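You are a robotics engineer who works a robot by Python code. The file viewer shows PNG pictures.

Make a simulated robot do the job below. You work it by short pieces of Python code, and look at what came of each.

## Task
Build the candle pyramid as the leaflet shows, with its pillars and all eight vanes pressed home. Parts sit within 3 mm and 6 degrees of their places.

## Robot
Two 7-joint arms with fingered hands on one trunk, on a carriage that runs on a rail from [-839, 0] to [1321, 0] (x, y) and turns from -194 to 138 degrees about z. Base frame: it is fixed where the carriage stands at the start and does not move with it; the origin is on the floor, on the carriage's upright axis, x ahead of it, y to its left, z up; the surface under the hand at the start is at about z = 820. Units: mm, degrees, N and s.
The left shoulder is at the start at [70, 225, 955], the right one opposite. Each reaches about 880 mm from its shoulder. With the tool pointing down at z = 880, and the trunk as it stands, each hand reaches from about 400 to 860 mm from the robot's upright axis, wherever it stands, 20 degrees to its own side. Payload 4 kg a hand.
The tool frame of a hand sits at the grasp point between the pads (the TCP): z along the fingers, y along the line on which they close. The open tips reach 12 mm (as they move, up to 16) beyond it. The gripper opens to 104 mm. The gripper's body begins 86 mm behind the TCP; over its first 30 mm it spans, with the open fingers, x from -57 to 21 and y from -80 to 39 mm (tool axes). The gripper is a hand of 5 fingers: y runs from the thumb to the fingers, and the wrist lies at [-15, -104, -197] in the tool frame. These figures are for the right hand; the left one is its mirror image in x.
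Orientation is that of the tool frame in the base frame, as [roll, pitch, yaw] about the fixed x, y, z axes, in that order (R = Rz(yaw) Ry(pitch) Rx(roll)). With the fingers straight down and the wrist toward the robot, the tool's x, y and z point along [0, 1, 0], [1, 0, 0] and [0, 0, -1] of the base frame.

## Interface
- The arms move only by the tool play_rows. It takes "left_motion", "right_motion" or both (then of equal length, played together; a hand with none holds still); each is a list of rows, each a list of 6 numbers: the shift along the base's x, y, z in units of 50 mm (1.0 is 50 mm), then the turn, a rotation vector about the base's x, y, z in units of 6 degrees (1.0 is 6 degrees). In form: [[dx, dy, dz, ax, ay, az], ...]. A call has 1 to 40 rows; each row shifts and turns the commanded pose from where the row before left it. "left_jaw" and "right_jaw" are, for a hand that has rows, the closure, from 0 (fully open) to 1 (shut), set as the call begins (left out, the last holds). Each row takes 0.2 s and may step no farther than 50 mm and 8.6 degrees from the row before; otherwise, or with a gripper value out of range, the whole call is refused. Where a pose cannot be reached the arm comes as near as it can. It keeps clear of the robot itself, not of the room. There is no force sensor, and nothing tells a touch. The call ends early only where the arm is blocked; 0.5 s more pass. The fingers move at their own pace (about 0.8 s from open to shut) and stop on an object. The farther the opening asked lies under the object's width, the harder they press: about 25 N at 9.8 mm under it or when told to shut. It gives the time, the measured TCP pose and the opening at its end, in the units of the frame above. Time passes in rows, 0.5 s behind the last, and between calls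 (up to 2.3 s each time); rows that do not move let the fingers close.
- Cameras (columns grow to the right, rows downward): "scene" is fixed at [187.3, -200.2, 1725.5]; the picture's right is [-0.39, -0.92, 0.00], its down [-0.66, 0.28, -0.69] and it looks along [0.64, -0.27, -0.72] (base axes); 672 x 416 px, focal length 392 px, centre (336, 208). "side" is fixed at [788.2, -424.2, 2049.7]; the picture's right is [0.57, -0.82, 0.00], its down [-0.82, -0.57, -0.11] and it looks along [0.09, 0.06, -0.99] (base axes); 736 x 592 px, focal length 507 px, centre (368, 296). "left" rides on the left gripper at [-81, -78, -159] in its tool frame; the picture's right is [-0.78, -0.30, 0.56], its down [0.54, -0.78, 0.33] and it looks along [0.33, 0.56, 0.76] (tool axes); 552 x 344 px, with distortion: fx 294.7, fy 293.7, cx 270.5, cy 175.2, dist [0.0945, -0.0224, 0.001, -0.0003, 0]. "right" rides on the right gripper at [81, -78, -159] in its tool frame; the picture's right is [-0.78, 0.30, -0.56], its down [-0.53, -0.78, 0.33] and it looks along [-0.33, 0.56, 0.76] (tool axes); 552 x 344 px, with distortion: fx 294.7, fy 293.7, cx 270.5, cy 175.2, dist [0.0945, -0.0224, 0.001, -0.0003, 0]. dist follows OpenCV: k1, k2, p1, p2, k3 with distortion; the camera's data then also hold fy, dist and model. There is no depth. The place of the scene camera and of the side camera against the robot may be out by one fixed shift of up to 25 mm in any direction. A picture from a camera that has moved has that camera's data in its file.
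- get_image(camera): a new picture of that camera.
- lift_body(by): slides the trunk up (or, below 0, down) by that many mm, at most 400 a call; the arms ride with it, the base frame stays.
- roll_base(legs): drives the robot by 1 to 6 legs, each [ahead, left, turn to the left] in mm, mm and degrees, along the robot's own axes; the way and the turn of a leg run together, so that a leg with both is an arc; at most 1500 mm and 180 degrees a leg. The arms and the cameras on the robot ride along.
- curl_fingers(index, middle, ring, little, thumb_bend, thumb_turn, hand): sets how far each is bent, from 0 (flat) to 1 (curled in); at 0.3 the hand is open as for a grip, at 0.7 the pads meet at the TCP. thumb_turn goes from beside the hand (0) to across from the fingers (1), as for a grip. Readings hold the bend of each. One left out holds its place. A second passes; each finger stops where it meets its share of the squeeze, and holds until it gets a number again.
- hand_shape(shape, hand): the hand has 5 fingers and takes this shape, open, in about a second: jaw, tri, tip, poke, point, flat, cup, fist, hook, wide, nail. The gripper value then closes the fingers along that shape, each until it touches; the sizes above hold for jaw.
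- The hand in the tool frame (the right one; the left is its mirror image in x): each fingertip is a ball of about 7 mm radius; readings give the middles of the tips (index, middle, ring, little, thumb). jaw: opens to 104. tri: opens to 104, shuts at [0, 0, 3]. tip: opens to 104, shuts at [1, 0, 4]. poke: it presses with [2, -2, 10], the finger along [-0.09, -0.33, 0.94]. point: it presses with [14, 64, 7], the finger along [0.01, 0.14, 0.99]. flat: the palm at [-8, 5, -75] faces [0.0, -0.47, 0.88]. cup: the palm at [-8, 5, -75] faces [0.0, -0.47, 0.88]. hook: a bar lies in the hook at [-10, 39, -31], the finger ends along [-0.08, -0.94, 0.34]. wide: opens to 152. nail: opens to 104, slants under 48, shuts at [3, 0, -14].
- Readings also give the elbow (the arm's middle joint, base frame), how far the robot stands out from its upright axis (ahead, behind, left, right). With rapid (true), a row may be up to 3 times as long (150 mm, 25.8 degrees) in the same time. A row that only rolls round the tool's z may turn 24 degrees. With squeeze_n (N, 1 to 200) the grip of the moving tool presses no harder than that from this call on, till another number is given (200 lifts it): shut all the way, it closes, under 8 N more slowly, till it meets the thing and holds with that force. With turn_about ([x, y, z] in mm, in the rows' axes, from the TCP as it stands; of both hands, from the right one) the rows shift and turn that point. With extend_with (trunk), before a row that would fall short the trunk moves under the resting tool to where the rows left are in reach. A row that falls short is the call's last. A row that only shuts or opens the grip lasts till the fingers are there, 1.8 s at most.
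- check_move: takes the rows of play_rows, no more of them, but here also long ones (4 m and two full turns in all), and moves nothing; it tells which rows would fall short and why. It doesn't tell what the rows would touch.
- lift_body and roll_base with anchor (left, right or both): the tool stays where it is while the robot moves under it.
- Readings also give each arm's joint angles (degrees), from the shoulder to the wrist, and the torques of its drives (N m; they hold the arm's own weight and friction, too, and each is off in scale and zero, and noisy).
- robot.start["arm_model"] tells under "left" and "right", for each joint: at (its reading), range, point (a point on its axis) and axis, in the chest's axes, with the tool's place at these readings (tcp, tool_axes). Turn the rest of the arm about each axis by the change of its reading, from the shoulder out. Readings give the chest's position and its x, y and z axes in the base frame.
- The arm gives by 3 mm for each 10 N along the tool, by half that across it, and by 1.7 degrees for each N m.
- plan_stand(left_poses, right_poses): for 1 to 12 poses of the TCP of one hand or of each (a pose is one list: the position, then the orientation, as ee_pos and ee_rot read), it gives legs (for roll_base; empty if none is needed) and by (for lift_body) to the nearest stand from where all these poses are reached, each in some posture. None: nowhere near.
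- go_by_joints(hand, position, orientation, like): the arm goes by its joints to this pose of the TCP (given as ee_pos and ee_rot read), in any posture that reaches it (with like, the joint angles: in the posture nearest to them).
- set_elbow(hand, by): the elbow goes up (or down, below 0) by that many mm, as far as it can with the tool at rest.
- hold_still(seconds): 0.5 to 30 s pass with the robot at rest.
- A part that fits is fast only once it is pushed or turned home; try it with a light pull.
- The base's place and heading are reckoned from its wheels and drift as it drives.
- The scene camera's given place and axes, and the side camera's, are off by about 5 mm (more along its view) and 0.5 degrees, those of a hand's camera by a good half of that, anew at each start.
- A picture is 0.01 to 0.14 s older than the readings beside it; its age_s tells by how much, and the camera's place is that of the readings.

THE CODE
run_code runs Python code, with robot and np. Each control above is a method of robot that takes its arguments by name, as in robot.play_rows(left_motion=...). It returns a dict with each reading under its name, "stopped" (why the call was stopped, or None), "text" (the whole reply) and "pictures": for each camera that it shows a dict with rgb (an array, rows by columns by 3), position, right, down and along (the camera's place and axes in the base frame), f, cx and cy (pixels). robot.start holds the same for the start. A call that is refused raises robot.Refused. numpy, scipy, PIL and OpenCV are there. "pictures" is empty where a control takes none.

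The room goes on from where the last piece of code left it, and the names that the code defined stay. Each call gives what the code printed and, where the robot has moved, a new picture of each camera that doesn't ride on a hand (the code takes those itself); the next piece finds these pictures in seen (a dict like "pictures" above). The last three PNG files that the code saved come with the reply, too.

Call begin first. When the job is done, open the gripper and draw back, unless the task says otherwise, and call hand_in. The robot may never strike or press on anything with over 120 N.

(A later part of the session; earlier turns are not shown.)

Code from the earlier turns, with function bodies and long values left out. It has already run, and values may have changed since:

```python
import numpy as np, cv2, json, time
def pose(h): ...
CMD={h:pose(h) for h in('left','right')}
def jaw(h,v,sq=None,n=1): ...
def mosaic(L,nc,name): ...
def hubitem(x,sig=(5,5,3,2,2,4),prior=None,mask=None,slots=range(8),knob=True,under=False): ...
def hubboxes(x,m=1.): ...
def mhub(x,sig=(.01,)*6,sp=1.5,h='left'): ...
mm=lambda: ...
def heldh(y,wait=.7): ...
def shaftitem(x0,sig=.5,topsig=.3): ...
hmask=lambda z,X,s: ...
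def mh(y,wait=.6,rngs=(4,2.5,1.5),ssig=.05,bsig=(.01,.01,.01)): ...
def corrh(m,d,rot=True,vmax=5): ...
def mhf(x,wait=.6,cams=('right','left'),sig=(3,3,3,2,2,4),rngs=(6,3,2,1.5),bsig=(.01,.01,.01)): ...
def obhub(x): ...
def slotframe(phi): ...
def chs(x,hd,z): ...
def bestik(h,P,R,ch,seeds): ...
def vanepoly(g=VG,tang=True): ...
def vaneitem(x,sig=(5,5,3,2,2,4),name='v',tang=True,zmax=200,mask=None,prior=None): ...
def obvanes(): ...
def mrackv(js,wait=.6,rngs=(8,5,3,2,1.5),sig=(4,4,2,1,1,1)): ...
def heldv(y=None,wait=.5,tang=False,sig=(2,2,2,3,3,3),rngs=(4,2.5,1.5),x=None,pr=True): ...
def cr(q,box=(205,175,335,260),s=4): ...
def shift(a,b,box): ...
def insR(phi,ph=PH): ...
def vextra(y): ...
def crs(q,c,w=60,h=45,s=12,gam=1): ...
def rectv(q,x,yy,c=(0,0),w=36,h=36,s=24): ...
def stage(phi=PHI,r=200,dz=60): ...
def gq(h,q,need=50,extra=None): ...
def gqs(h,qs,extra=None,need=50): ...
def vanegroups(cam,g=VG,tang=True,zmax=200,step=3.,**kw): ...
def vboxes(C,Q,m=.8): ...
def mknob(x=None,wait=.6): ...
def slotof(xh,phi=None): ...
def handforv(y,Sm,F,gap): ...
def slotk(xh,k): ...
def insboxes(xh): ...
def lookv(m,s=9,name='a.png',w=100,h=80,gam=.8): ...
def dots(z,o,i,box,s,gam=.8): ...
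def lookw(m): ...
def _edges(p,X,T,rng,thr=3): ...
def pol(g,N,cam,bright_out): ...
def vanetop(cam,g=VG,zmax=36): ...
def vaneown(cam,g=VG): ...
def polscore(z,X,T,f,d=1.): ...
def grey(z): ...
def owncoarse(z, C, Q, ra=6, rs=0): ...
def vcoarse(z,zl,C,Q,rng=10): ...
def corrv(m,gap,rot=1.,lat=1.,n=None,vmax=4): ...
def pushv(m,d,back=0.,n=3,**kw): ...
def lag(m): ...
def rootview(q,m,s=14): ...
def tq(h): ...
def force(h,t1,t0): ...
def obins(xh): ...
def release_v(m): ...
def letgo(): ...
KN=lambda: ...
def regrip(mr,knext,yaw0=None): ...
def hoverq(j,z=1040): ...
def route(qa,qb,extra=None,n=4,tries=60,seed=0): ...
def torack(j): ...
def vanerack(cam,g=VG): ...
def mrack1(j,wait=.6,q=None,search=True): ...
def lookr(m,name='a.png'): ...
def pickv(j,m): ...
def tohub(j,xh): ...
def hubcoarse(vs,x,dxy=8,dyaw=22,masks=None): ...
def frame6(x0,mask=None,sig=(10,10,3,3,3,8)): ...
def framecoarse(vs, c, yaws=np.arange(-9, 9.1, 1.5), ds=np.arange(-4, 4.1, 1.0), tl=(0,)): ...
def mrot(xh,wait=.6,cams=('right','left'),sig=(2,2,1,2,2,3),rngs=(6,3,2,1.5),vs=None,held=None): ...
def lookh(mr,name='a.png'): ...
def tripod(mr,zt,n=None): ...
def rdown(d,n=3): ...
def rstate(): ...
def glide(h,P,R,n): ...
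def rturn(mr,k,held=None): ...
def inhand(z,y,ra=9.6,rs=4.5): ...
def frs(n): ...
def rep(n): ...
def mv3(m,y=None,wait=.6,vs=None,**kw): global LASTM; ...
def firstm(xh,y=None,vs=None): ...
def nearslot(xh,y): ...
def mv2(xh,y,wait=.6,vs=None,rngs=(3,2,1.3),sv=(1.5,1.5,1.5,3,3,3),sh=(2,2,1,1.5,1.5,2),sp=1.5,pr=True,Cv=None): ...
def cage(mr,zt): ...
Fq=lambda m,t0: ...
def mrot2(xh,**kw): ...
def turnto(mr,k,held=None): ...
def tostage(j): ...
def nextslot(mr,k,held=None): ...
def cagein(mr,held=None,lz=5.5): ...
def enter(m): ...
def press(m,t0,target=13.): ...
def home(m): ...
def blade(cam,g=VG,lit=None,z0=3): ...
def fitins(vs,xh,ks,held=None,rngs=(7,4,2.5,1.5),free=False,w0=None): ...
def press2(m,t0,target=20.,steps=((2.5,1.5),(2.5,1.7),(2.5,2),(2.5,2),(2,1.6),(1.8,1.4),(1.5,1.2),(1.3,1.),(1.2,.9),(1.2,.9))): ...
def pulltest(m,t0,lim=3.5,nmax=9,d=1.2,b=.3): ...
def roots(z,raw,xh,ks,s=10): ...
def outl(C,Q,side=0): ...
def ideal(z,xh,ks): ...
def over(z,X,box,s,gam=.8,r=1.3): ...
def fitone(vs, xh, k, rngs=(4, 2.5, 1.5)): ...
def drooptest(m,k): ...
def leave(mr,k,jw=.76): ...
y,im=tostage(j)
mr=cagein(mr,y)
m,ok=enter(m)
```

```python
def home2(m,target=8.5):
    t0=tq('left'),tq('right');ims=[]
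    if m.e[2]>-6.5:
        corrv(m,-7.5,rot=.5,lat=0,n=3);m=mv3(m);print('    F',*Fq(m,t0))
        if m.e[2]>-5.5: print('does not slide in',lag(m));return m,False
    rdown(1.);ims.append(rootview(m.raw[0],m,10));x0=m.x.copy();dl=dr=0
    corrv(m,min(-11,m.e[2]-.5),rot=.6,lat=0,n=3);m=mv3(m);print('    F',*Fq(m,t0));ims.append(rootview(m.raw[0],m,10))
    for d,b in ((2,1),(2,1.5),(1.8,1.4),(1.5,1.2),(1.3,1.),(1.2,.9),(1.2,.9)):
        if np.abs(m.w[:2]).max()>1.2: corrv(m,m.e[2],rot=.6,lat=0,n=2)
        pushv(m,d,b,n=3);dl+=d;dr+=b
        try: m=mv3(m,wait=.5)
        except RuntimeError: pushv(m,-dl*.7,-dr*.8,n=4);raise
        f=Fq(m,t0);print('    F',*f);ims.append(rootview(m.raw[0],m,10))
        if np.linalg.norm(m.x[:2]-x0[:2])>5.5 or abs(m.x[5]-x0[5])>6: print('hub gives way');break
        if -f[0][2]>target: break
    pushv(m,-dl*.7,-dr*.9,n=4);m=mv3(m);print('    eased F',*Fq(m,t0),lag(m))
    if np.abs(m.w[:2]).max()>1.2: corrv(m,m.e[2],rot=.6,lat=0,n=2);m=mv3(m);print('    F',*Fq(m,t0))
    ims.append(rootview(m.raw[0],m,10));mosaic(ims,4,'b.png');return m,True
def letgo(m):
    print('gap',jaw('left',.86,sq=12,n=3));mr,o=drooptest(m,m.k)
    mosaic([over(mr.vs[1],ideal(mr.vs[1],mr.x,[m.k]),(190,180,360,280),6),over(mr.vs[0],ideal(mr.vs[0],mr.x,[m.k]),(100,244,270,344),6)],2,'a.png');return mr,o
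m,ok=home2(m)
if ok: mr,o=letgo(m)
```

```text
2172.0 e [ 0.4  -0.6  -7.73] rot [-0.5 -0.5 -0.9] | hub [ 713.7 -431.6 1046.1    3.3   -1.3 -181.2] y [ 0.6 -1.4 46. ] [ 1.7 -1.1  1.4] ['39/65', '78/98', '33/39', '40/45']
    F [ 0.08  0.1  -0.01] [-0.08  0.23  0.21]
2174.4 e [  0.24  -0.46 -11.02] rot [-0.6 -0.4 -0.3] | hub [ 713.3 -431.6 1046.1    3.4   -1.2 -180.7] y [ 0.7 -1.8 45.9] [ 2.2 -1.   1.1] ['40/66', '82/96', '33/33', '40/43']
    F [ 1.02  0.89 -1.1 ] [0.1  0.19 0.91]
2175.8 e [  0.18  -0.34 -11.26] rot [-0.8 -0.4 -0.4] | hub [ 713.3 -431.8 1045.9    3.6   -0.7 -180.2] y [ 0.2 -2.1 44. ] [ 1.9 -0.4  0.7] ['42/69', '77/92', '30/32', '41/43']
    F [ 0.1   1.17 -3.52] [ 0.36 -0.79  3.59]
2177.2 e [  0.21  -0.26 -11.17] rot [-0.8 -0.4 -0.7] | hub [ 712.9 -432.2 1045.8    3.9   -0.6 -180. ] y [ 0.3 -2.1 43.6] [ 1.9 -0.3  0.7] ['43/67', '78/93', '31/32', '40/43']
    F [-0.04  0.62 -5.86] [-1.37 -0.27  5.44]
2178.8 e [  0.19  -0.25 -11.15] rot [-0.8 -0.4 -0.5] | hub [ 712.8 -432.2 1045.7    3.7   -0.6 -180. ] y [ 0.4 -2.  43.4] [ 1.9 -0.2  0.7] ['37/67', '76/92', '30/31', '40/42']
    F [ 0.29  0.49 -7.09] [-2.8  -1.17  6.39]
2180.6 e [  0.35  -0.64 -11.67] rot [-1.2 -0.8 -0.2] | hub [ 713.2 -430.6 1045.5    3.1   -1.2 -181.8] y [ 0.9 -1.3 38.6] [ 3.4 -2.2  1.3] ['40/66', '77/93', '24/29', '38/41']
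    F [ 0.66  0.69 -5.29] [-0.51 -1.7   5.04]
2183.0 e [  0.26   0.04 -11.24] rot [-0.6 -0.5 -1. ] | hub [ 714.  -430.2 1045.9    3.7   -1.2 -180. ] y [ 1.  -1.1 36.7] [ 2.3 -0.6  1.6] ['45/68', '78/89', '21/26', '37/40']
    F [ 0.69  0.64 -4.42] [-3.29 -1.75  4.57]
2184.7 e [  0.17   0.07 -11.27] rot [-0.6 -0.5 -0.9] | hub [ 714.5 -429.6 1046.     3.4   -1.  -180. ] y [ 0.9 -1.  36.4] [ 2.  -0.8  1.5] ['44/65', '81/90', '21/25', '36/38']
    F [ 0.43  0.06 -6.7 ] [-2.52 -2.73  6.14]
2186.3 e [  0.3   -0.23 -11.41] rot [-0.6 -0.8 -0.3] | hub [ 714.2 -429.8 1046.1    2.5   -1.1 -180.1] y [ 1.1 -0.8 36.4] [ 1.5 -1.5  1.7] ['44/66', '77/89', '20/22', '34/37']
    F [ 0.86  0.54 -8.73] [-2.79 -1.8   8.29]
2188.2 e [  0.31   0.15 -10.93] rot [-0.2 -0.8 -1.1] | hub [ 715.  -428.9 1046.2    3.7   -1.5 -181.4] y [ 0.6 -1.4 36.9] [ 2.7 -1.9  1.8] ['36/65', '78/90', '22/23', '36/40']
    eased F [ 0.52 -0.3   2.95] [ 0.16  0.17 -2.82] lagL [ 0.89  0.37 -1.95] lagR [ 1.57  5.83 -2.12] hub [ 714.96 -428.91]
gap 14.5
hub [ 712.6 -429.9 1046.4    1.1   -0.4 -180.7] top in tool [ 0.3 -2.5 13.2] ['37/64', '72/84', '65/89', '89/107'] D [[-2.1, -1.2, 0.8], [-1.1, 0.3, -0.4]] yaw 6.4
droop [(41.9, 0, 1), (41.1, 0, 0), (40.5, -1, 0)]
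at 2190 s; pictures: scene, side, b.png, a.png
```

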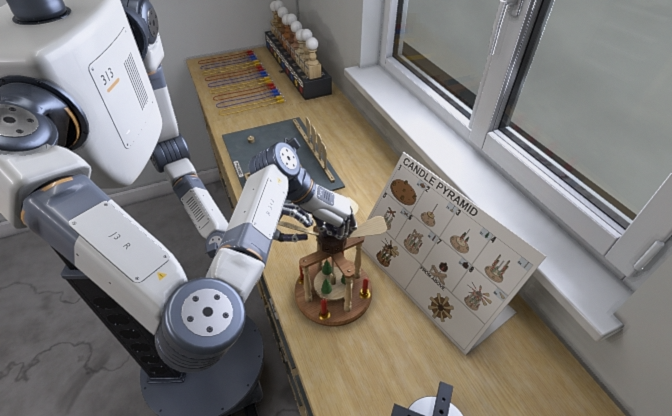

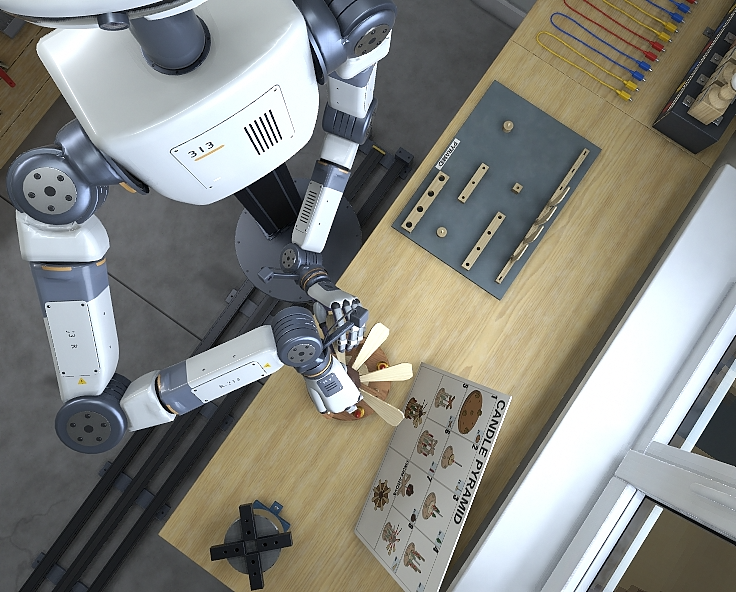

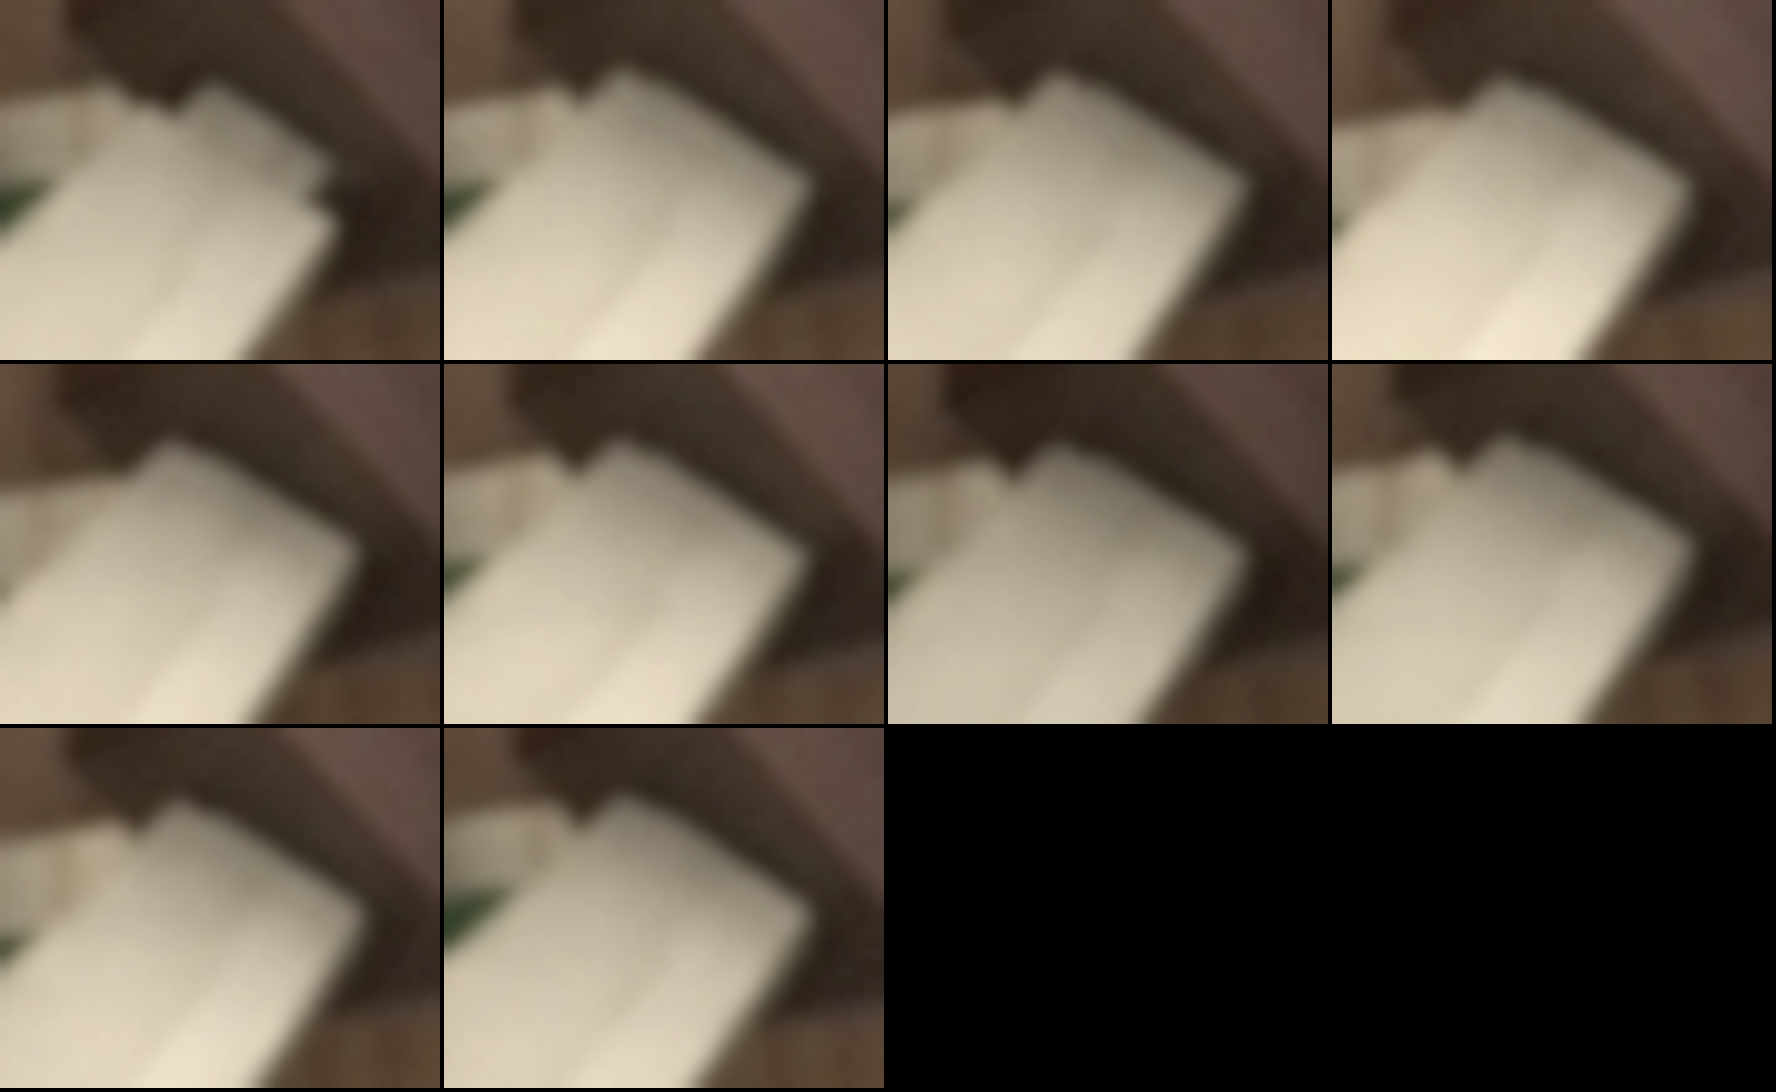

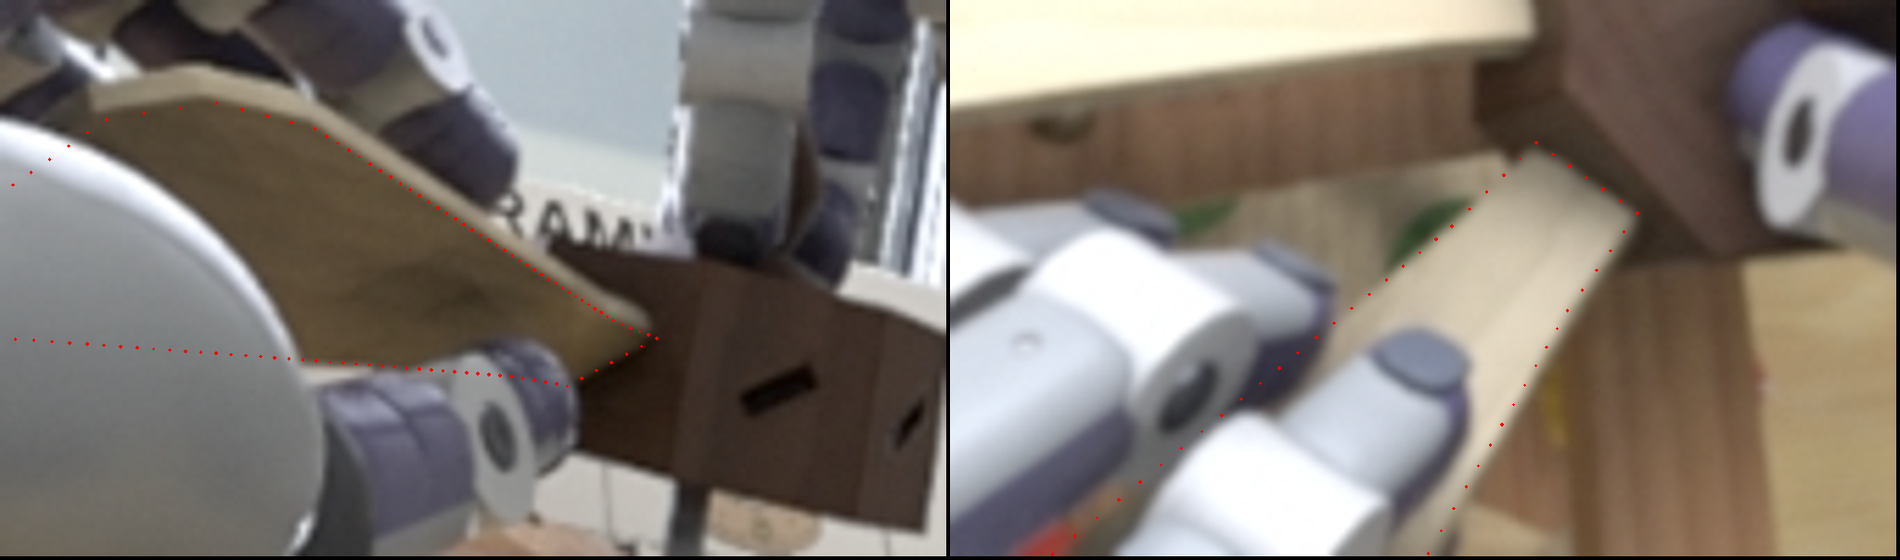

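```python
mr=leave(mr,5)
```

```text
gap 24.5
off-centre [-2.72 -2.11  4.12]
hub [ 712.3 -431.4 1046.4    2.8   -1.5 -181.1] top in tool [ 0.2 -0.6 14. ] ['34/67', '64/83', '72/112', '116/147'] D [[-1.7, -1.1, 1.3], [-1.3, 1.5, 1.0]] yaw 6.3
4 droop [(45.9, 0, 0), (43.2, 0, 1), (41.2, 2, -2)]
5 droop [(35.3, 0, 0), (34.0, 1, 1), (34.0, 1, 0)]
at 2197 s; pictures: scene, side, a.png
```

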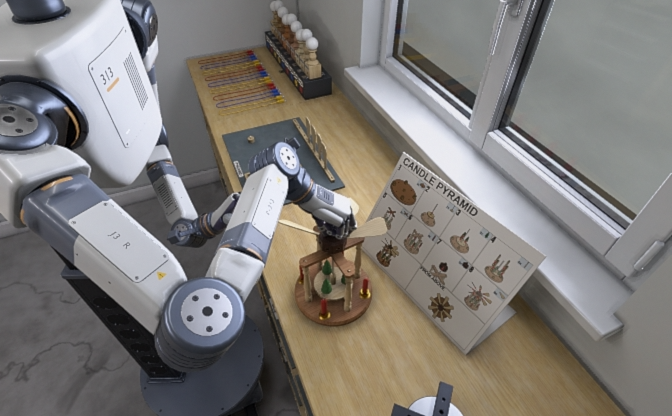

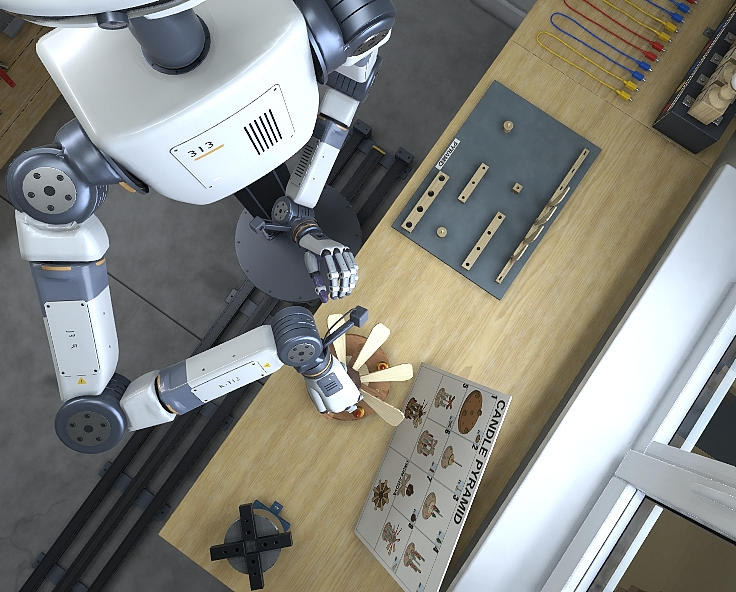

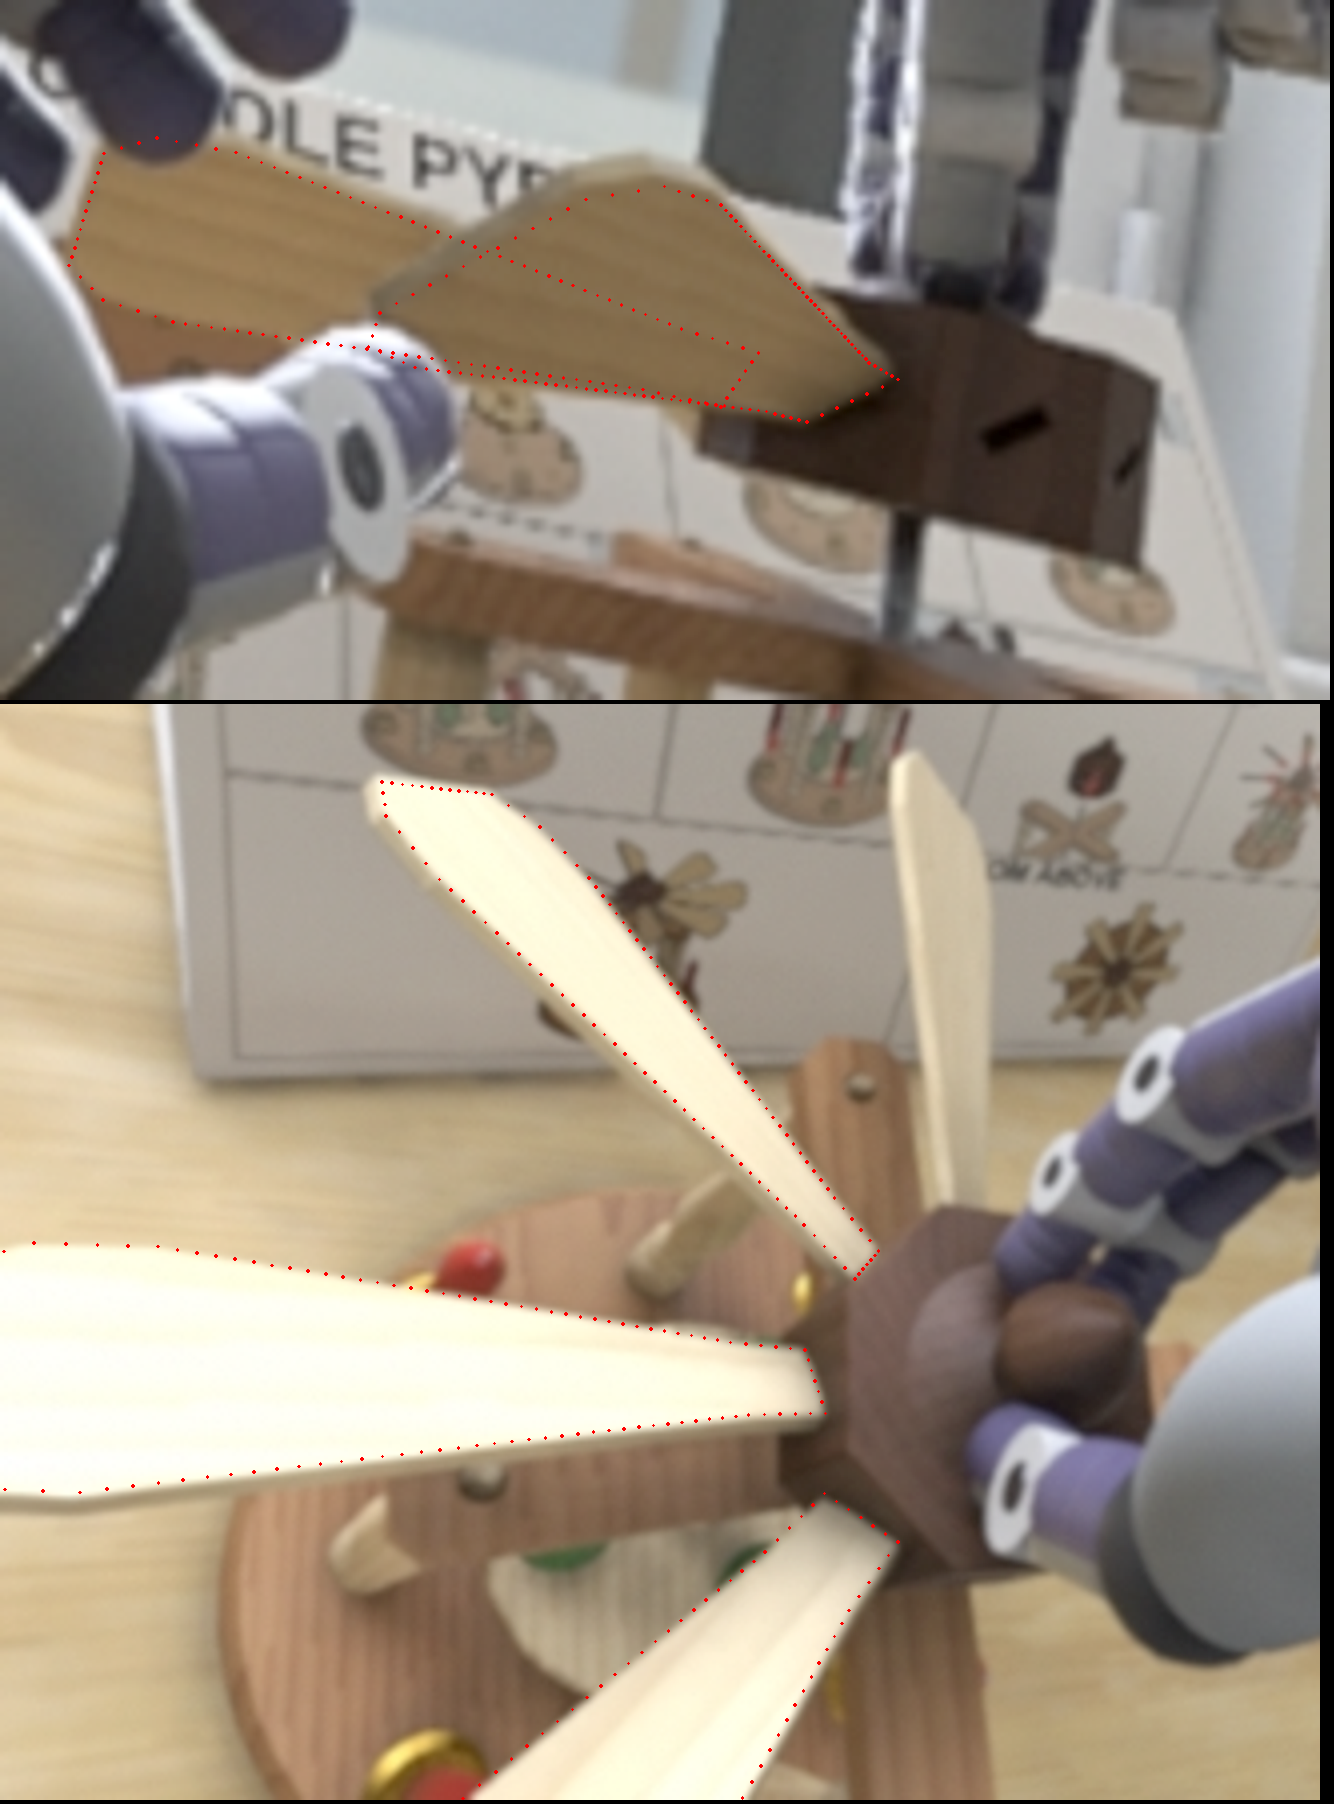

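```python
import io,contextlib
def quiet(f,*a,**k):
    b=io.StringIO()
    try:
        with contextlib.redirect_stdout(b): r=f(*a,**k)
    except Exception: print(b.getvalue());raise
    print(b.getvalue().strip().split('\n')[-1]);return r
j=4;quiet(torack,j);mk1=mrack1(j);q=pickv(j,mk1)
```

```text
left pos [1329.2 -595.6 1085.9] rot [179.9   0.2   0. ] gap 24.4 q [ 44. 101. -73. 111.  51. -33.  59.] None elbow [1476.1, -248.1, 1440.3]
4 [1327.18 -591.68  842.82    0.51    0.61   -0.14] ['35/53'] in tool [  1.32  -0.62 141.9 ]
4 [1327.44 -591.79  842.93    0.59    0.33   -0.46] ['40/49'] in tool [ 0.73 -1.39 82.45]
4 [1327.7  -591.63  843.09    0.47    0.48   -0.43] ['38/47'] in tool [ 0.9  -2.17 45.29]
last correction [-0.15  1.06 -0.39]
gap 0.0
at 2223 s; pictures: scene, side, a.png
```

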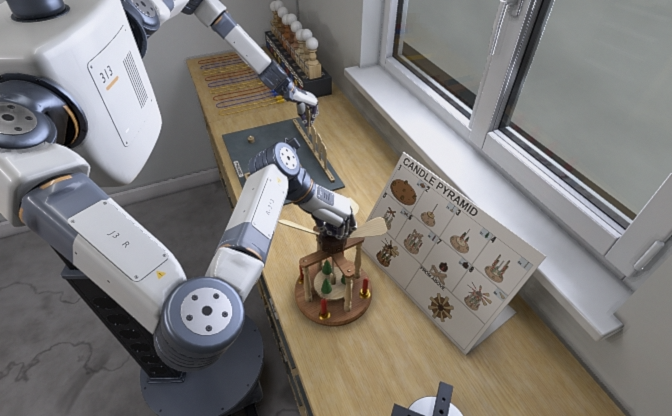

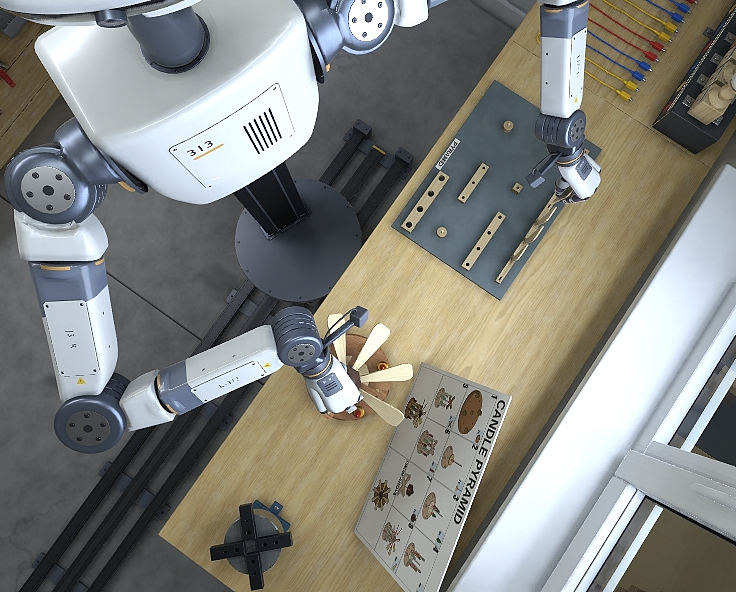

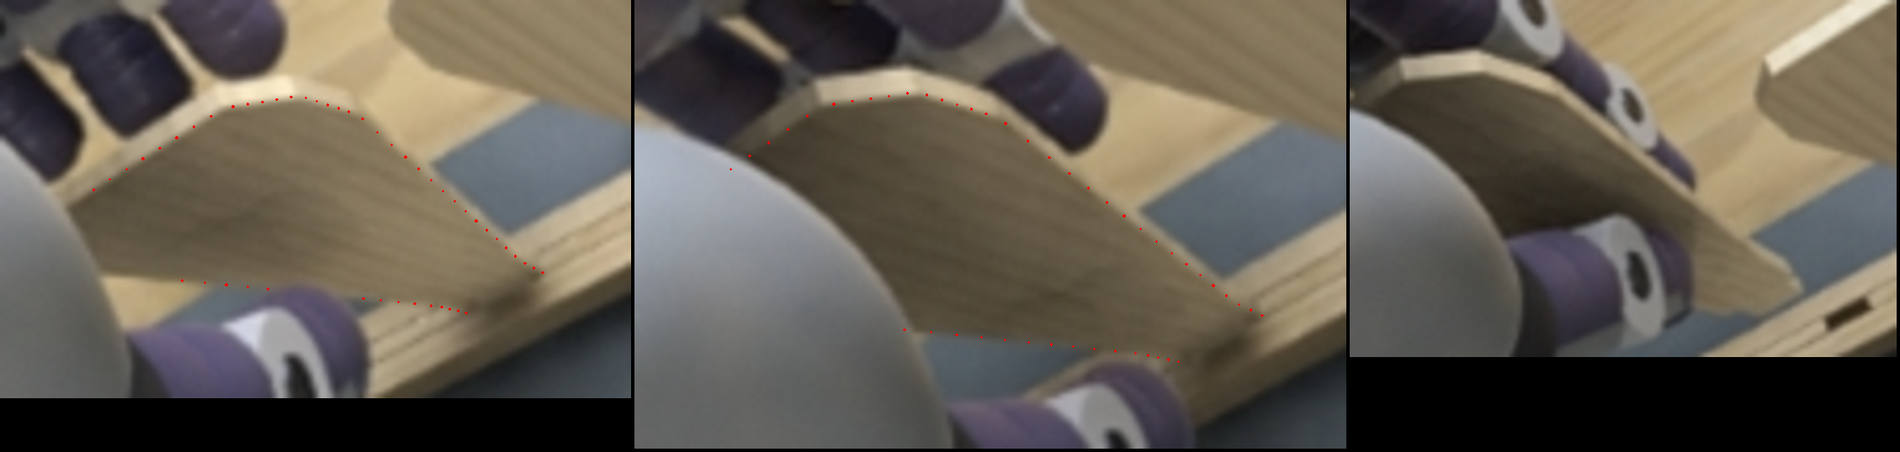

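```python
y,im=quiet(tostage,j);mr=mrot2(mr.x,held=y);mr=nextslot(mr,6,y);lookh(mr)
```

```text
in hand [-1.2 -2.2 44.6] [ 1.6 -3.   3. ] {'l0v': '53/57'}
hub [ 712.2 -431.4 1046.7    2.1   -1.7 -180.1] top in tool [ 0.9 -0.5 13.3] ['32/65', '78/102', '69/103', '88/131'] D [[-2.8, -0.6, 1.0], [-0.8, 2.2, -0.8]] yaw 6.3
hub [ 713.8 -432.1 1046.4    1.2    4.3 -174.8] top in tool [ 1.   2.9 17.4] ['30/97', '30/63', '113/193', '85/131'] D [[-2.3, 0.2, 1.3], [-0.4, 0.5, -0.1]] yaw 6.3
[[33.78  3.    0.   -3.  ]
 [33.43  3.   -1.    0.  ]
 [32.84  2.    3.   -9.  ]]
hub [ 714.  -431.4 1047.1    2.8    3.2 -180.1] top in tool [ 1.5  2.2 16.3] ['54/96', '70/108', '114/192', '88/132'] D [[-2.3, -0.0, 1.0], [0.2, 2.9, 0.0]] yaw 6.2
hub [ 713.4 -429.3 1046.7   -0.8    0.7 -181.2] top in tool [ 1.6 -0.7  9.7] ['47/91', '66/82', '105/187', '83/132'] D [[-2.3, -0.7, -0.2], [0.2, 2.5, -0.1]] yaw 6.1
turn -48.79532963208703
hub [ 713.5 -429.3 1046.5   -0.3    1.1 -229. ] top in tool [ 1.3 -2.4 11.3] ['43/91', '88/110', '87/140', '84/131'] D [[-1.8, -1.6, 0.8], [-1.2, -0.2, -0.3]] yaw 6.3
slot az 41.0 right pos [ 713.5 -428.5 1056.7] rot [179.8  -0.3 -21.9] gap 31.8 q [ 59.  36. -82. 118.  26. -86.  81.] lag [-0.13 -2.53  3.57]
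at 2251 s; pictures: scene, side, a.png
```

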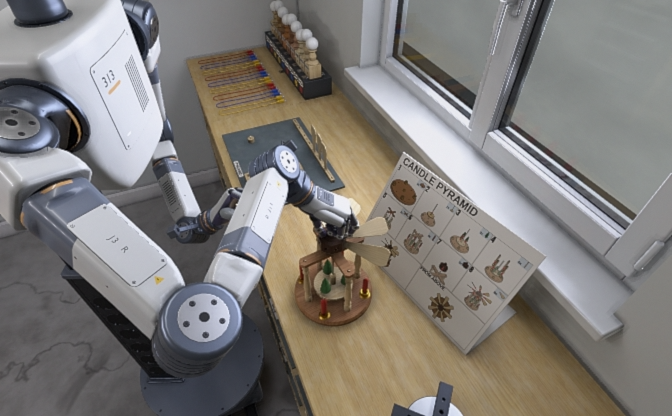

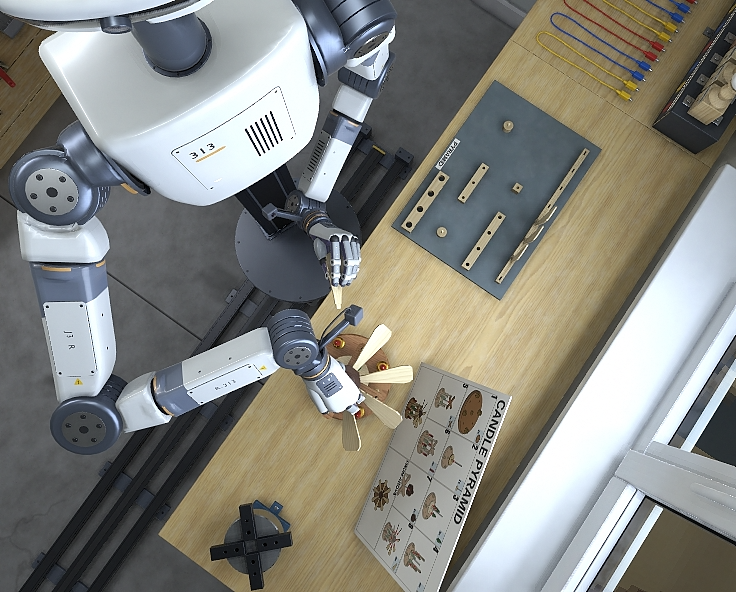

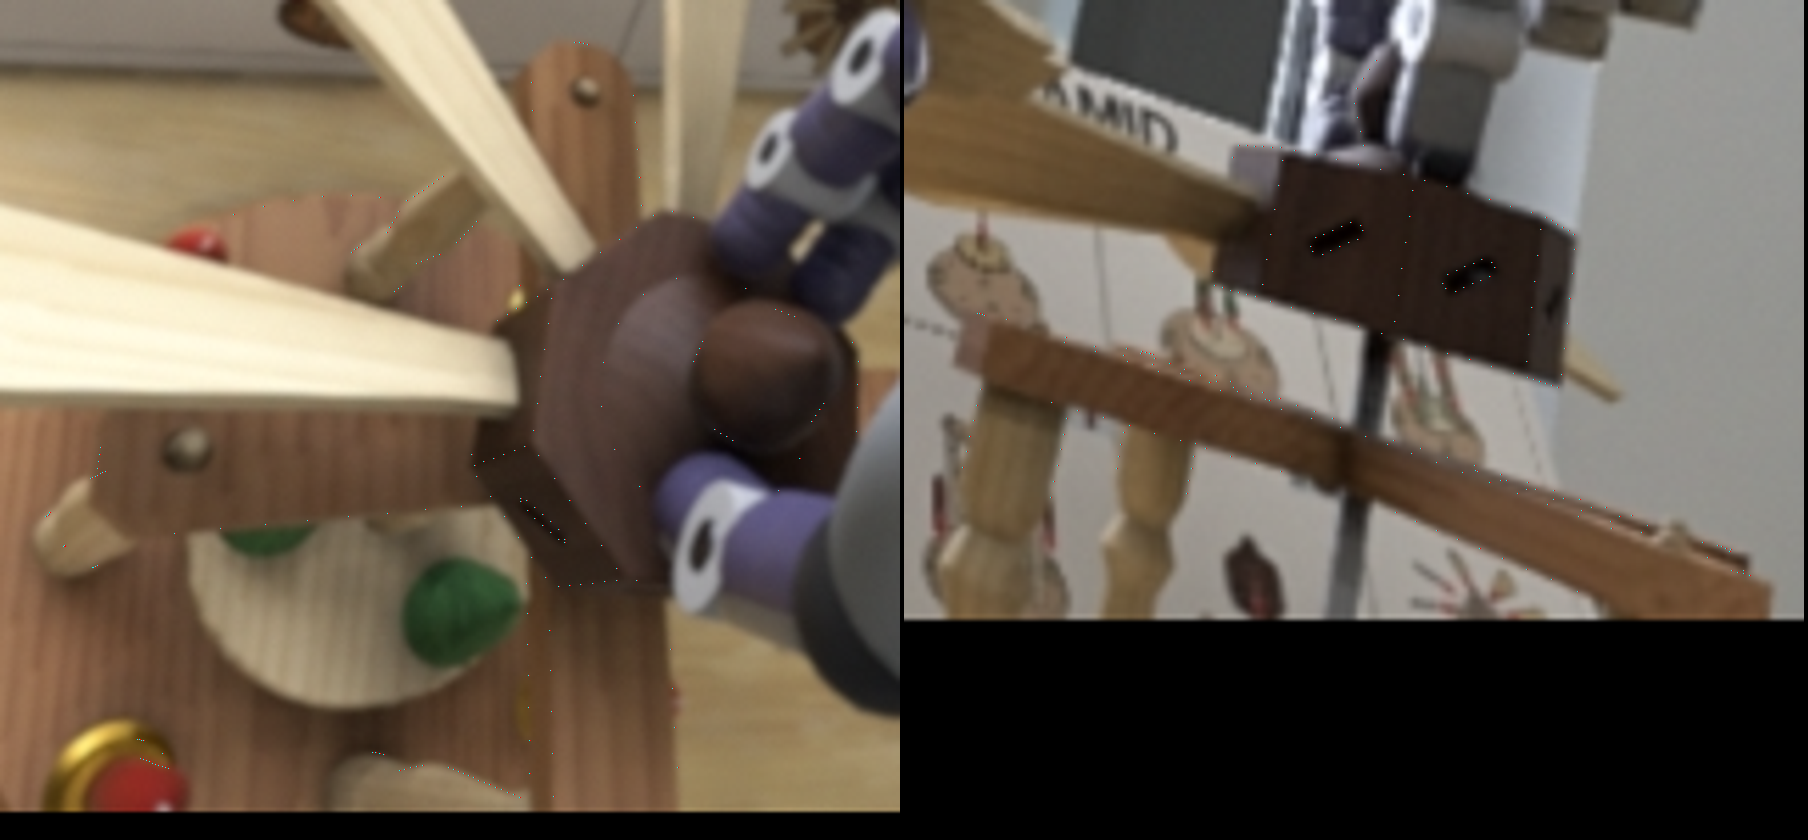

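```python
mr=cagein(mr,y);m=nearslot(mr.x,y);m,ok=enter(m);print(ok);lookv(m)
```

```text
gap 17.6 [  7.5  14.2   4.5  -8.9  13.9   1.5   0.  -14.7   2.2]
lag 6.8725519189317765
hub [ 713.  -430.8 1046.7    2.    -0.5 -230.7] top in tool [ 1.3 -0.9 13.3] ['54/97', '96/134', '86/142', '87/131'] D [[-2.1, -1.4, 0.3], [-1.1, 1.1, -0.3]] yaw 6.3
lag [ 0.37 -2.73  6.67]
left pos [ 832.3 -333.2 1038.6] rot [ 92.5  39.3 -45.6] gap 0.0 q [-14.  13. -56.  92.  49.  71. -14.] (np.float64(73.1), 'w5_4')
final clearances [(8.0, 'xa'), (16.9, 'PP0'), (18.9, 'P0')]
search [36.26  2.4  -1.2  -2.25 -1.5 ] [37.24  2.5   0.  ]
2258.3 e [-1.83  0.07 14.33] rot [-2.9 -0.4  1.1] | hub [ 715.  -429.9 1046.8    1.8   -1.  -229. ] y [ 0.4 -3.7 45.1] [ 4.  -1.8  2.7] ['62/98', '99/119', '37/50', '48/57']
  searched [35.18  0.    0.    0.    0.  ] [39.06  0.5  -0.5 ]
2260.0 e [ 0.53 -1.06  6.58] rot [-0.8  0.  -0.4] | hub [ 715.2 -429.4 1046.8    1.9   -1.  -228.9] y [ 0.5 -3.9 45.2] [ 4.2 -1.4  2.7] ['59/91', '82/103', '38/51', '49/57']
  searched [33.75  0.    0.    0.    0.  ] [39.95 -0.5   0.5 ]
2261.5 e [-0.38 -0.14  2.5 ] rot [-0.3  0.2 -0.2] | hub [ 715.9 -429.1 1046.6    1.9   -1.  -228.7] y [ 0.6 -3.8 45.2] [ 4.1 -1.3  2.9] ['60/86', '82/101', '38/53', '47/57']
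2263.0 e [ 0.18 -0.11 -5.27] rot [-1.  -0.3  0.2] | hub [ 716.5 -428.9 1047.1    1.8   -0.9 -228.4] y [ 0.4 -4.8 45.5] [ 5.1 -1.5  2.4] ['54/79', '85/98', '36/45', '42/47']
    lagL [ 0.26  1.72 -0.01] lagR [ 2.44  5.95 -2.37] hub [ 716.46 -428.93]
True
at 2263 s; pictures: scene, side, a.png
```

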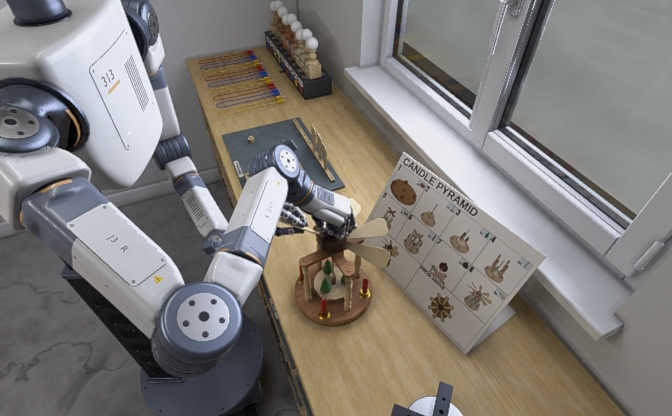

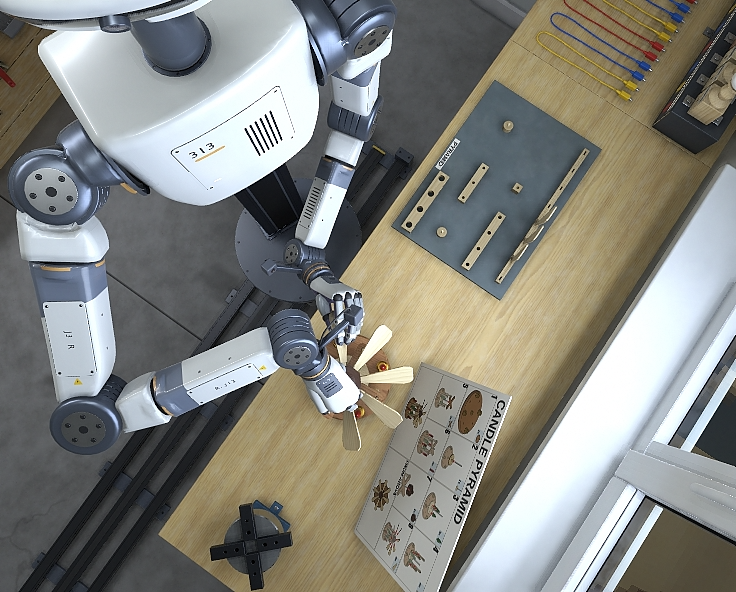

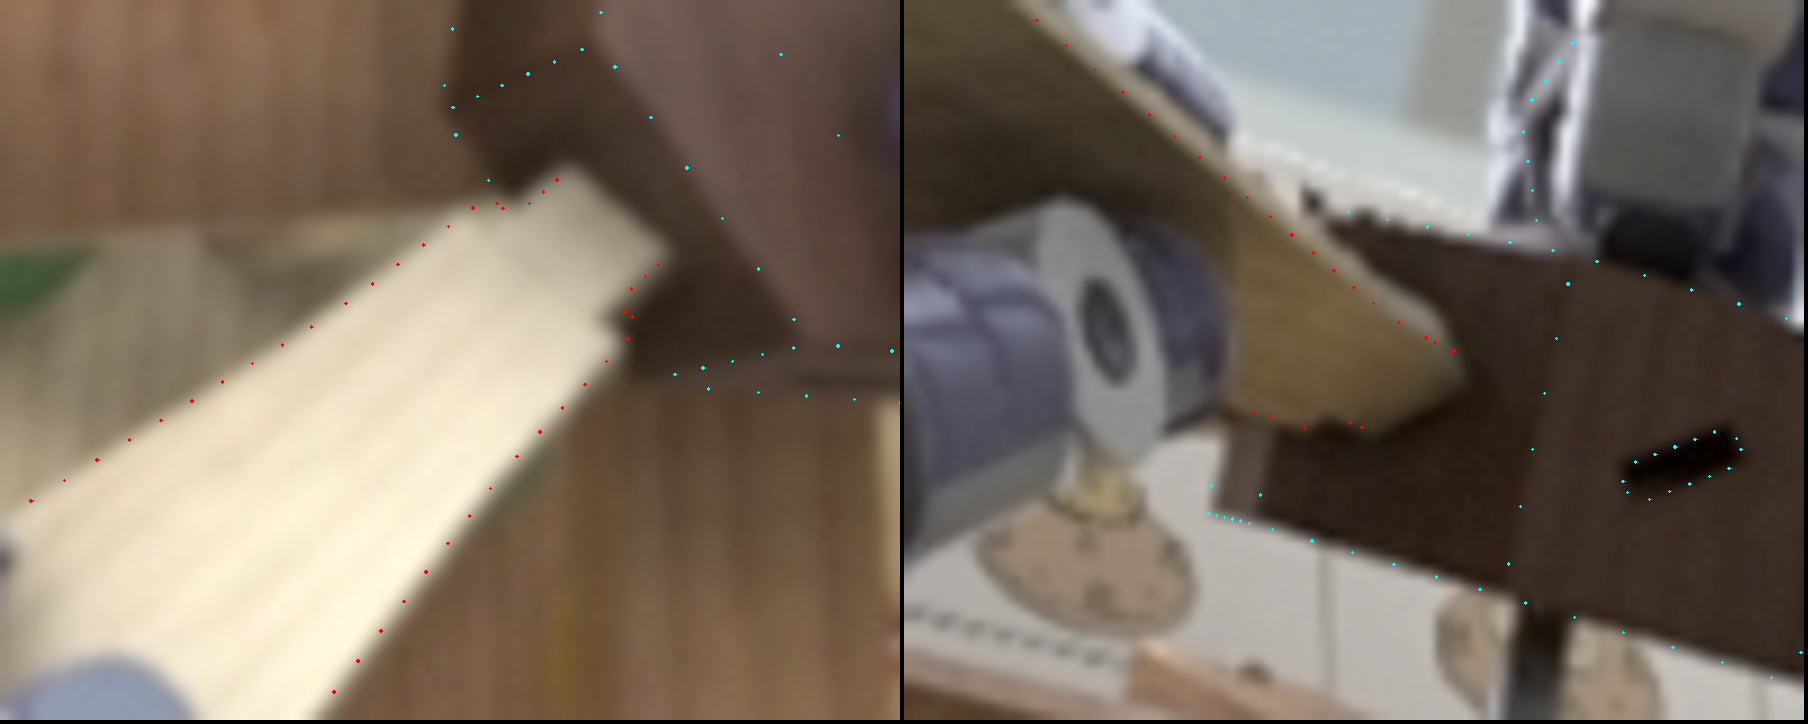

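```python
def home2(m,target=6.):
    t0=tq('left'),tq('right');ims=[]
    if m.e[2]>-6.5:
        corrv(m,-7.5,rot=.5,lat=0,n=3);m=mv3(m);print('    F',*Fq(m,t0))
        if m.e[2]>-5.5: print('does not slide in',lag(m));return m,False
    if pose('right')[0][2]-CMD['right'][0][2]<6: rdown(1.)
    ims.append(rootview(m.raw[0],m,10));x0=m.x.copy();dl=dr=0
    corrv(m,min(-11,m.e[2]-.5),rot=.6,lat=0,n=3);m=mv3(m);print('    F',*Fq(m,t0));ims.append(rootview(m.raw[0],m,10));z0=m.y[0][2]
    for d,b in ((2,1),(2,1.5),(1.8,1.4),(1.5,1.2),(1.3,1.),(1.2,.9)):
        if np.abs(m.w[:2]+.5).max()>1.2: corrv(m,m.e[2],rot=.6,lat=0,n=2)
        pushv(m,d,b,n=3);dl+=d;dr+=b
        try: m=mv3(m,wait=.5)
        except RuntimeError: pushv(m,-dl*.7,-dr*.8,n=4);raise
        f=Fq(m,t0);print('    F',*f);ims.append(rootview(m.raw[0],m,10))
        if np.linalg.norm(m.x[:2]-x0[:2])>5.5 or abs(m.x[5]-x0[5])>6: print('hub gives way');break
        if -f[0][2]>target or m.y[0][2]<z0-5: break
    e=min(dl*.6,-f[0][2]*.35);pushv(m,-e,-min(dr*.9,e*1.1),n=4);m=mv3(m);print('    eased F',*Fq(m,t0),lag(m))
    ims.append(rootview(m.raw[0],m,10));mosaic(ims,4,'b.png');return m,True
m,ok=home2(m)
if ok: mr,o=letgo(m)
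```

```text
searched [30.18 -1.2  -1.2   1.5  -1.5 ] [32.63 -2.    0.5 ]
2264.5 e [ 0.34 -0.02 -7.01] rot [-0.2 -0.6  0.2] | hub [ 716.9 -428.2 1046.3    2.    -1.  -228.4] y [ 0.1 -5.1 45.2] [ 4.8 -1.9  2.7] ['52/76', '76/99', '34/44', '42/45']
    F [ 0.85 -1.05 -1.72] [-0.26 -0.02 -0.23]
2266.2 e [  0.25   0.06 -11.62] rot [-0.5 -0.6 -0.2] | hub [ 716.1 -427.9 1046.2    2.    -0.9 -227.9] y [-0.1 -5.3 44.9] [ 4.8 -2.   2.6] ['51/78', '76/98', '28/32', '41/41']
    F [ 0.58 -1.28 -2.96] [-0.43  0.01 -0.33]
2267.6 e [  0.42   0.08 -12.65] rot [-0.2 -0.8 -0.3] | hub [ 716.2 -428.1 1046.2    2.1   -0.8 -227.6] y [-0.2 -5.1 44.7] [ 4.5 -2.   2.7] ['56/82', '81/97', '28/32', '39/41']
    F [ 1.17 -1.46 -3.65] [ 0.16 -0.07  0.38]
2268.9 e [  0.17  -0.02 -12.31] rot [-0.5 -0.9 -0.5] | hub [ 715.7 -428.9 1046.4    2.7   -0.9 -227.3] y [ 0.2 -5.5 44. ] [ 5.  -1.3  2.5] ['50/77', '73/101', '28/32', '41/41']
    F [ 1.12 -0.86 -6.35] [-0.37  0.11  3.08]
2270.7 e [  0.2   -0.05 -12.34] rot [-0.6 -0.9 -0.3] | hub [ 716.  -428.8 1046.5    2.5   -1.1 -227.2] y [ 0.2 -5.6 44.3] [ 5.  -1.3  2.5] ['50/80', '77/101', '28/32', '41/41']
    eased F [ 0.93 -1.11 -2.96] [-0.24  0.22 -0.19] lagL [1.29 1.27 0.6 ] lagR [ 1.19  7.12 -1.8 ] hub [ 716.02 -428.79]
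gap 15.7
hub [ 712.6 -431.2 1046.3    2.    -0.9 -228.2] top in tool [ 1.3 -1.7 12.8] ['41/70', '72/88', '51/88', '92/111'] D [[-3.2, -1.2, -0.2], [-1.6, 0.3, -0.0]] yaw 6.3
droop [(42.9, 1, 0), (41.7, 2, 1), (41.5, 0, -1)]
at 2273 s; pictures: scene, side, b.png, a.png
```

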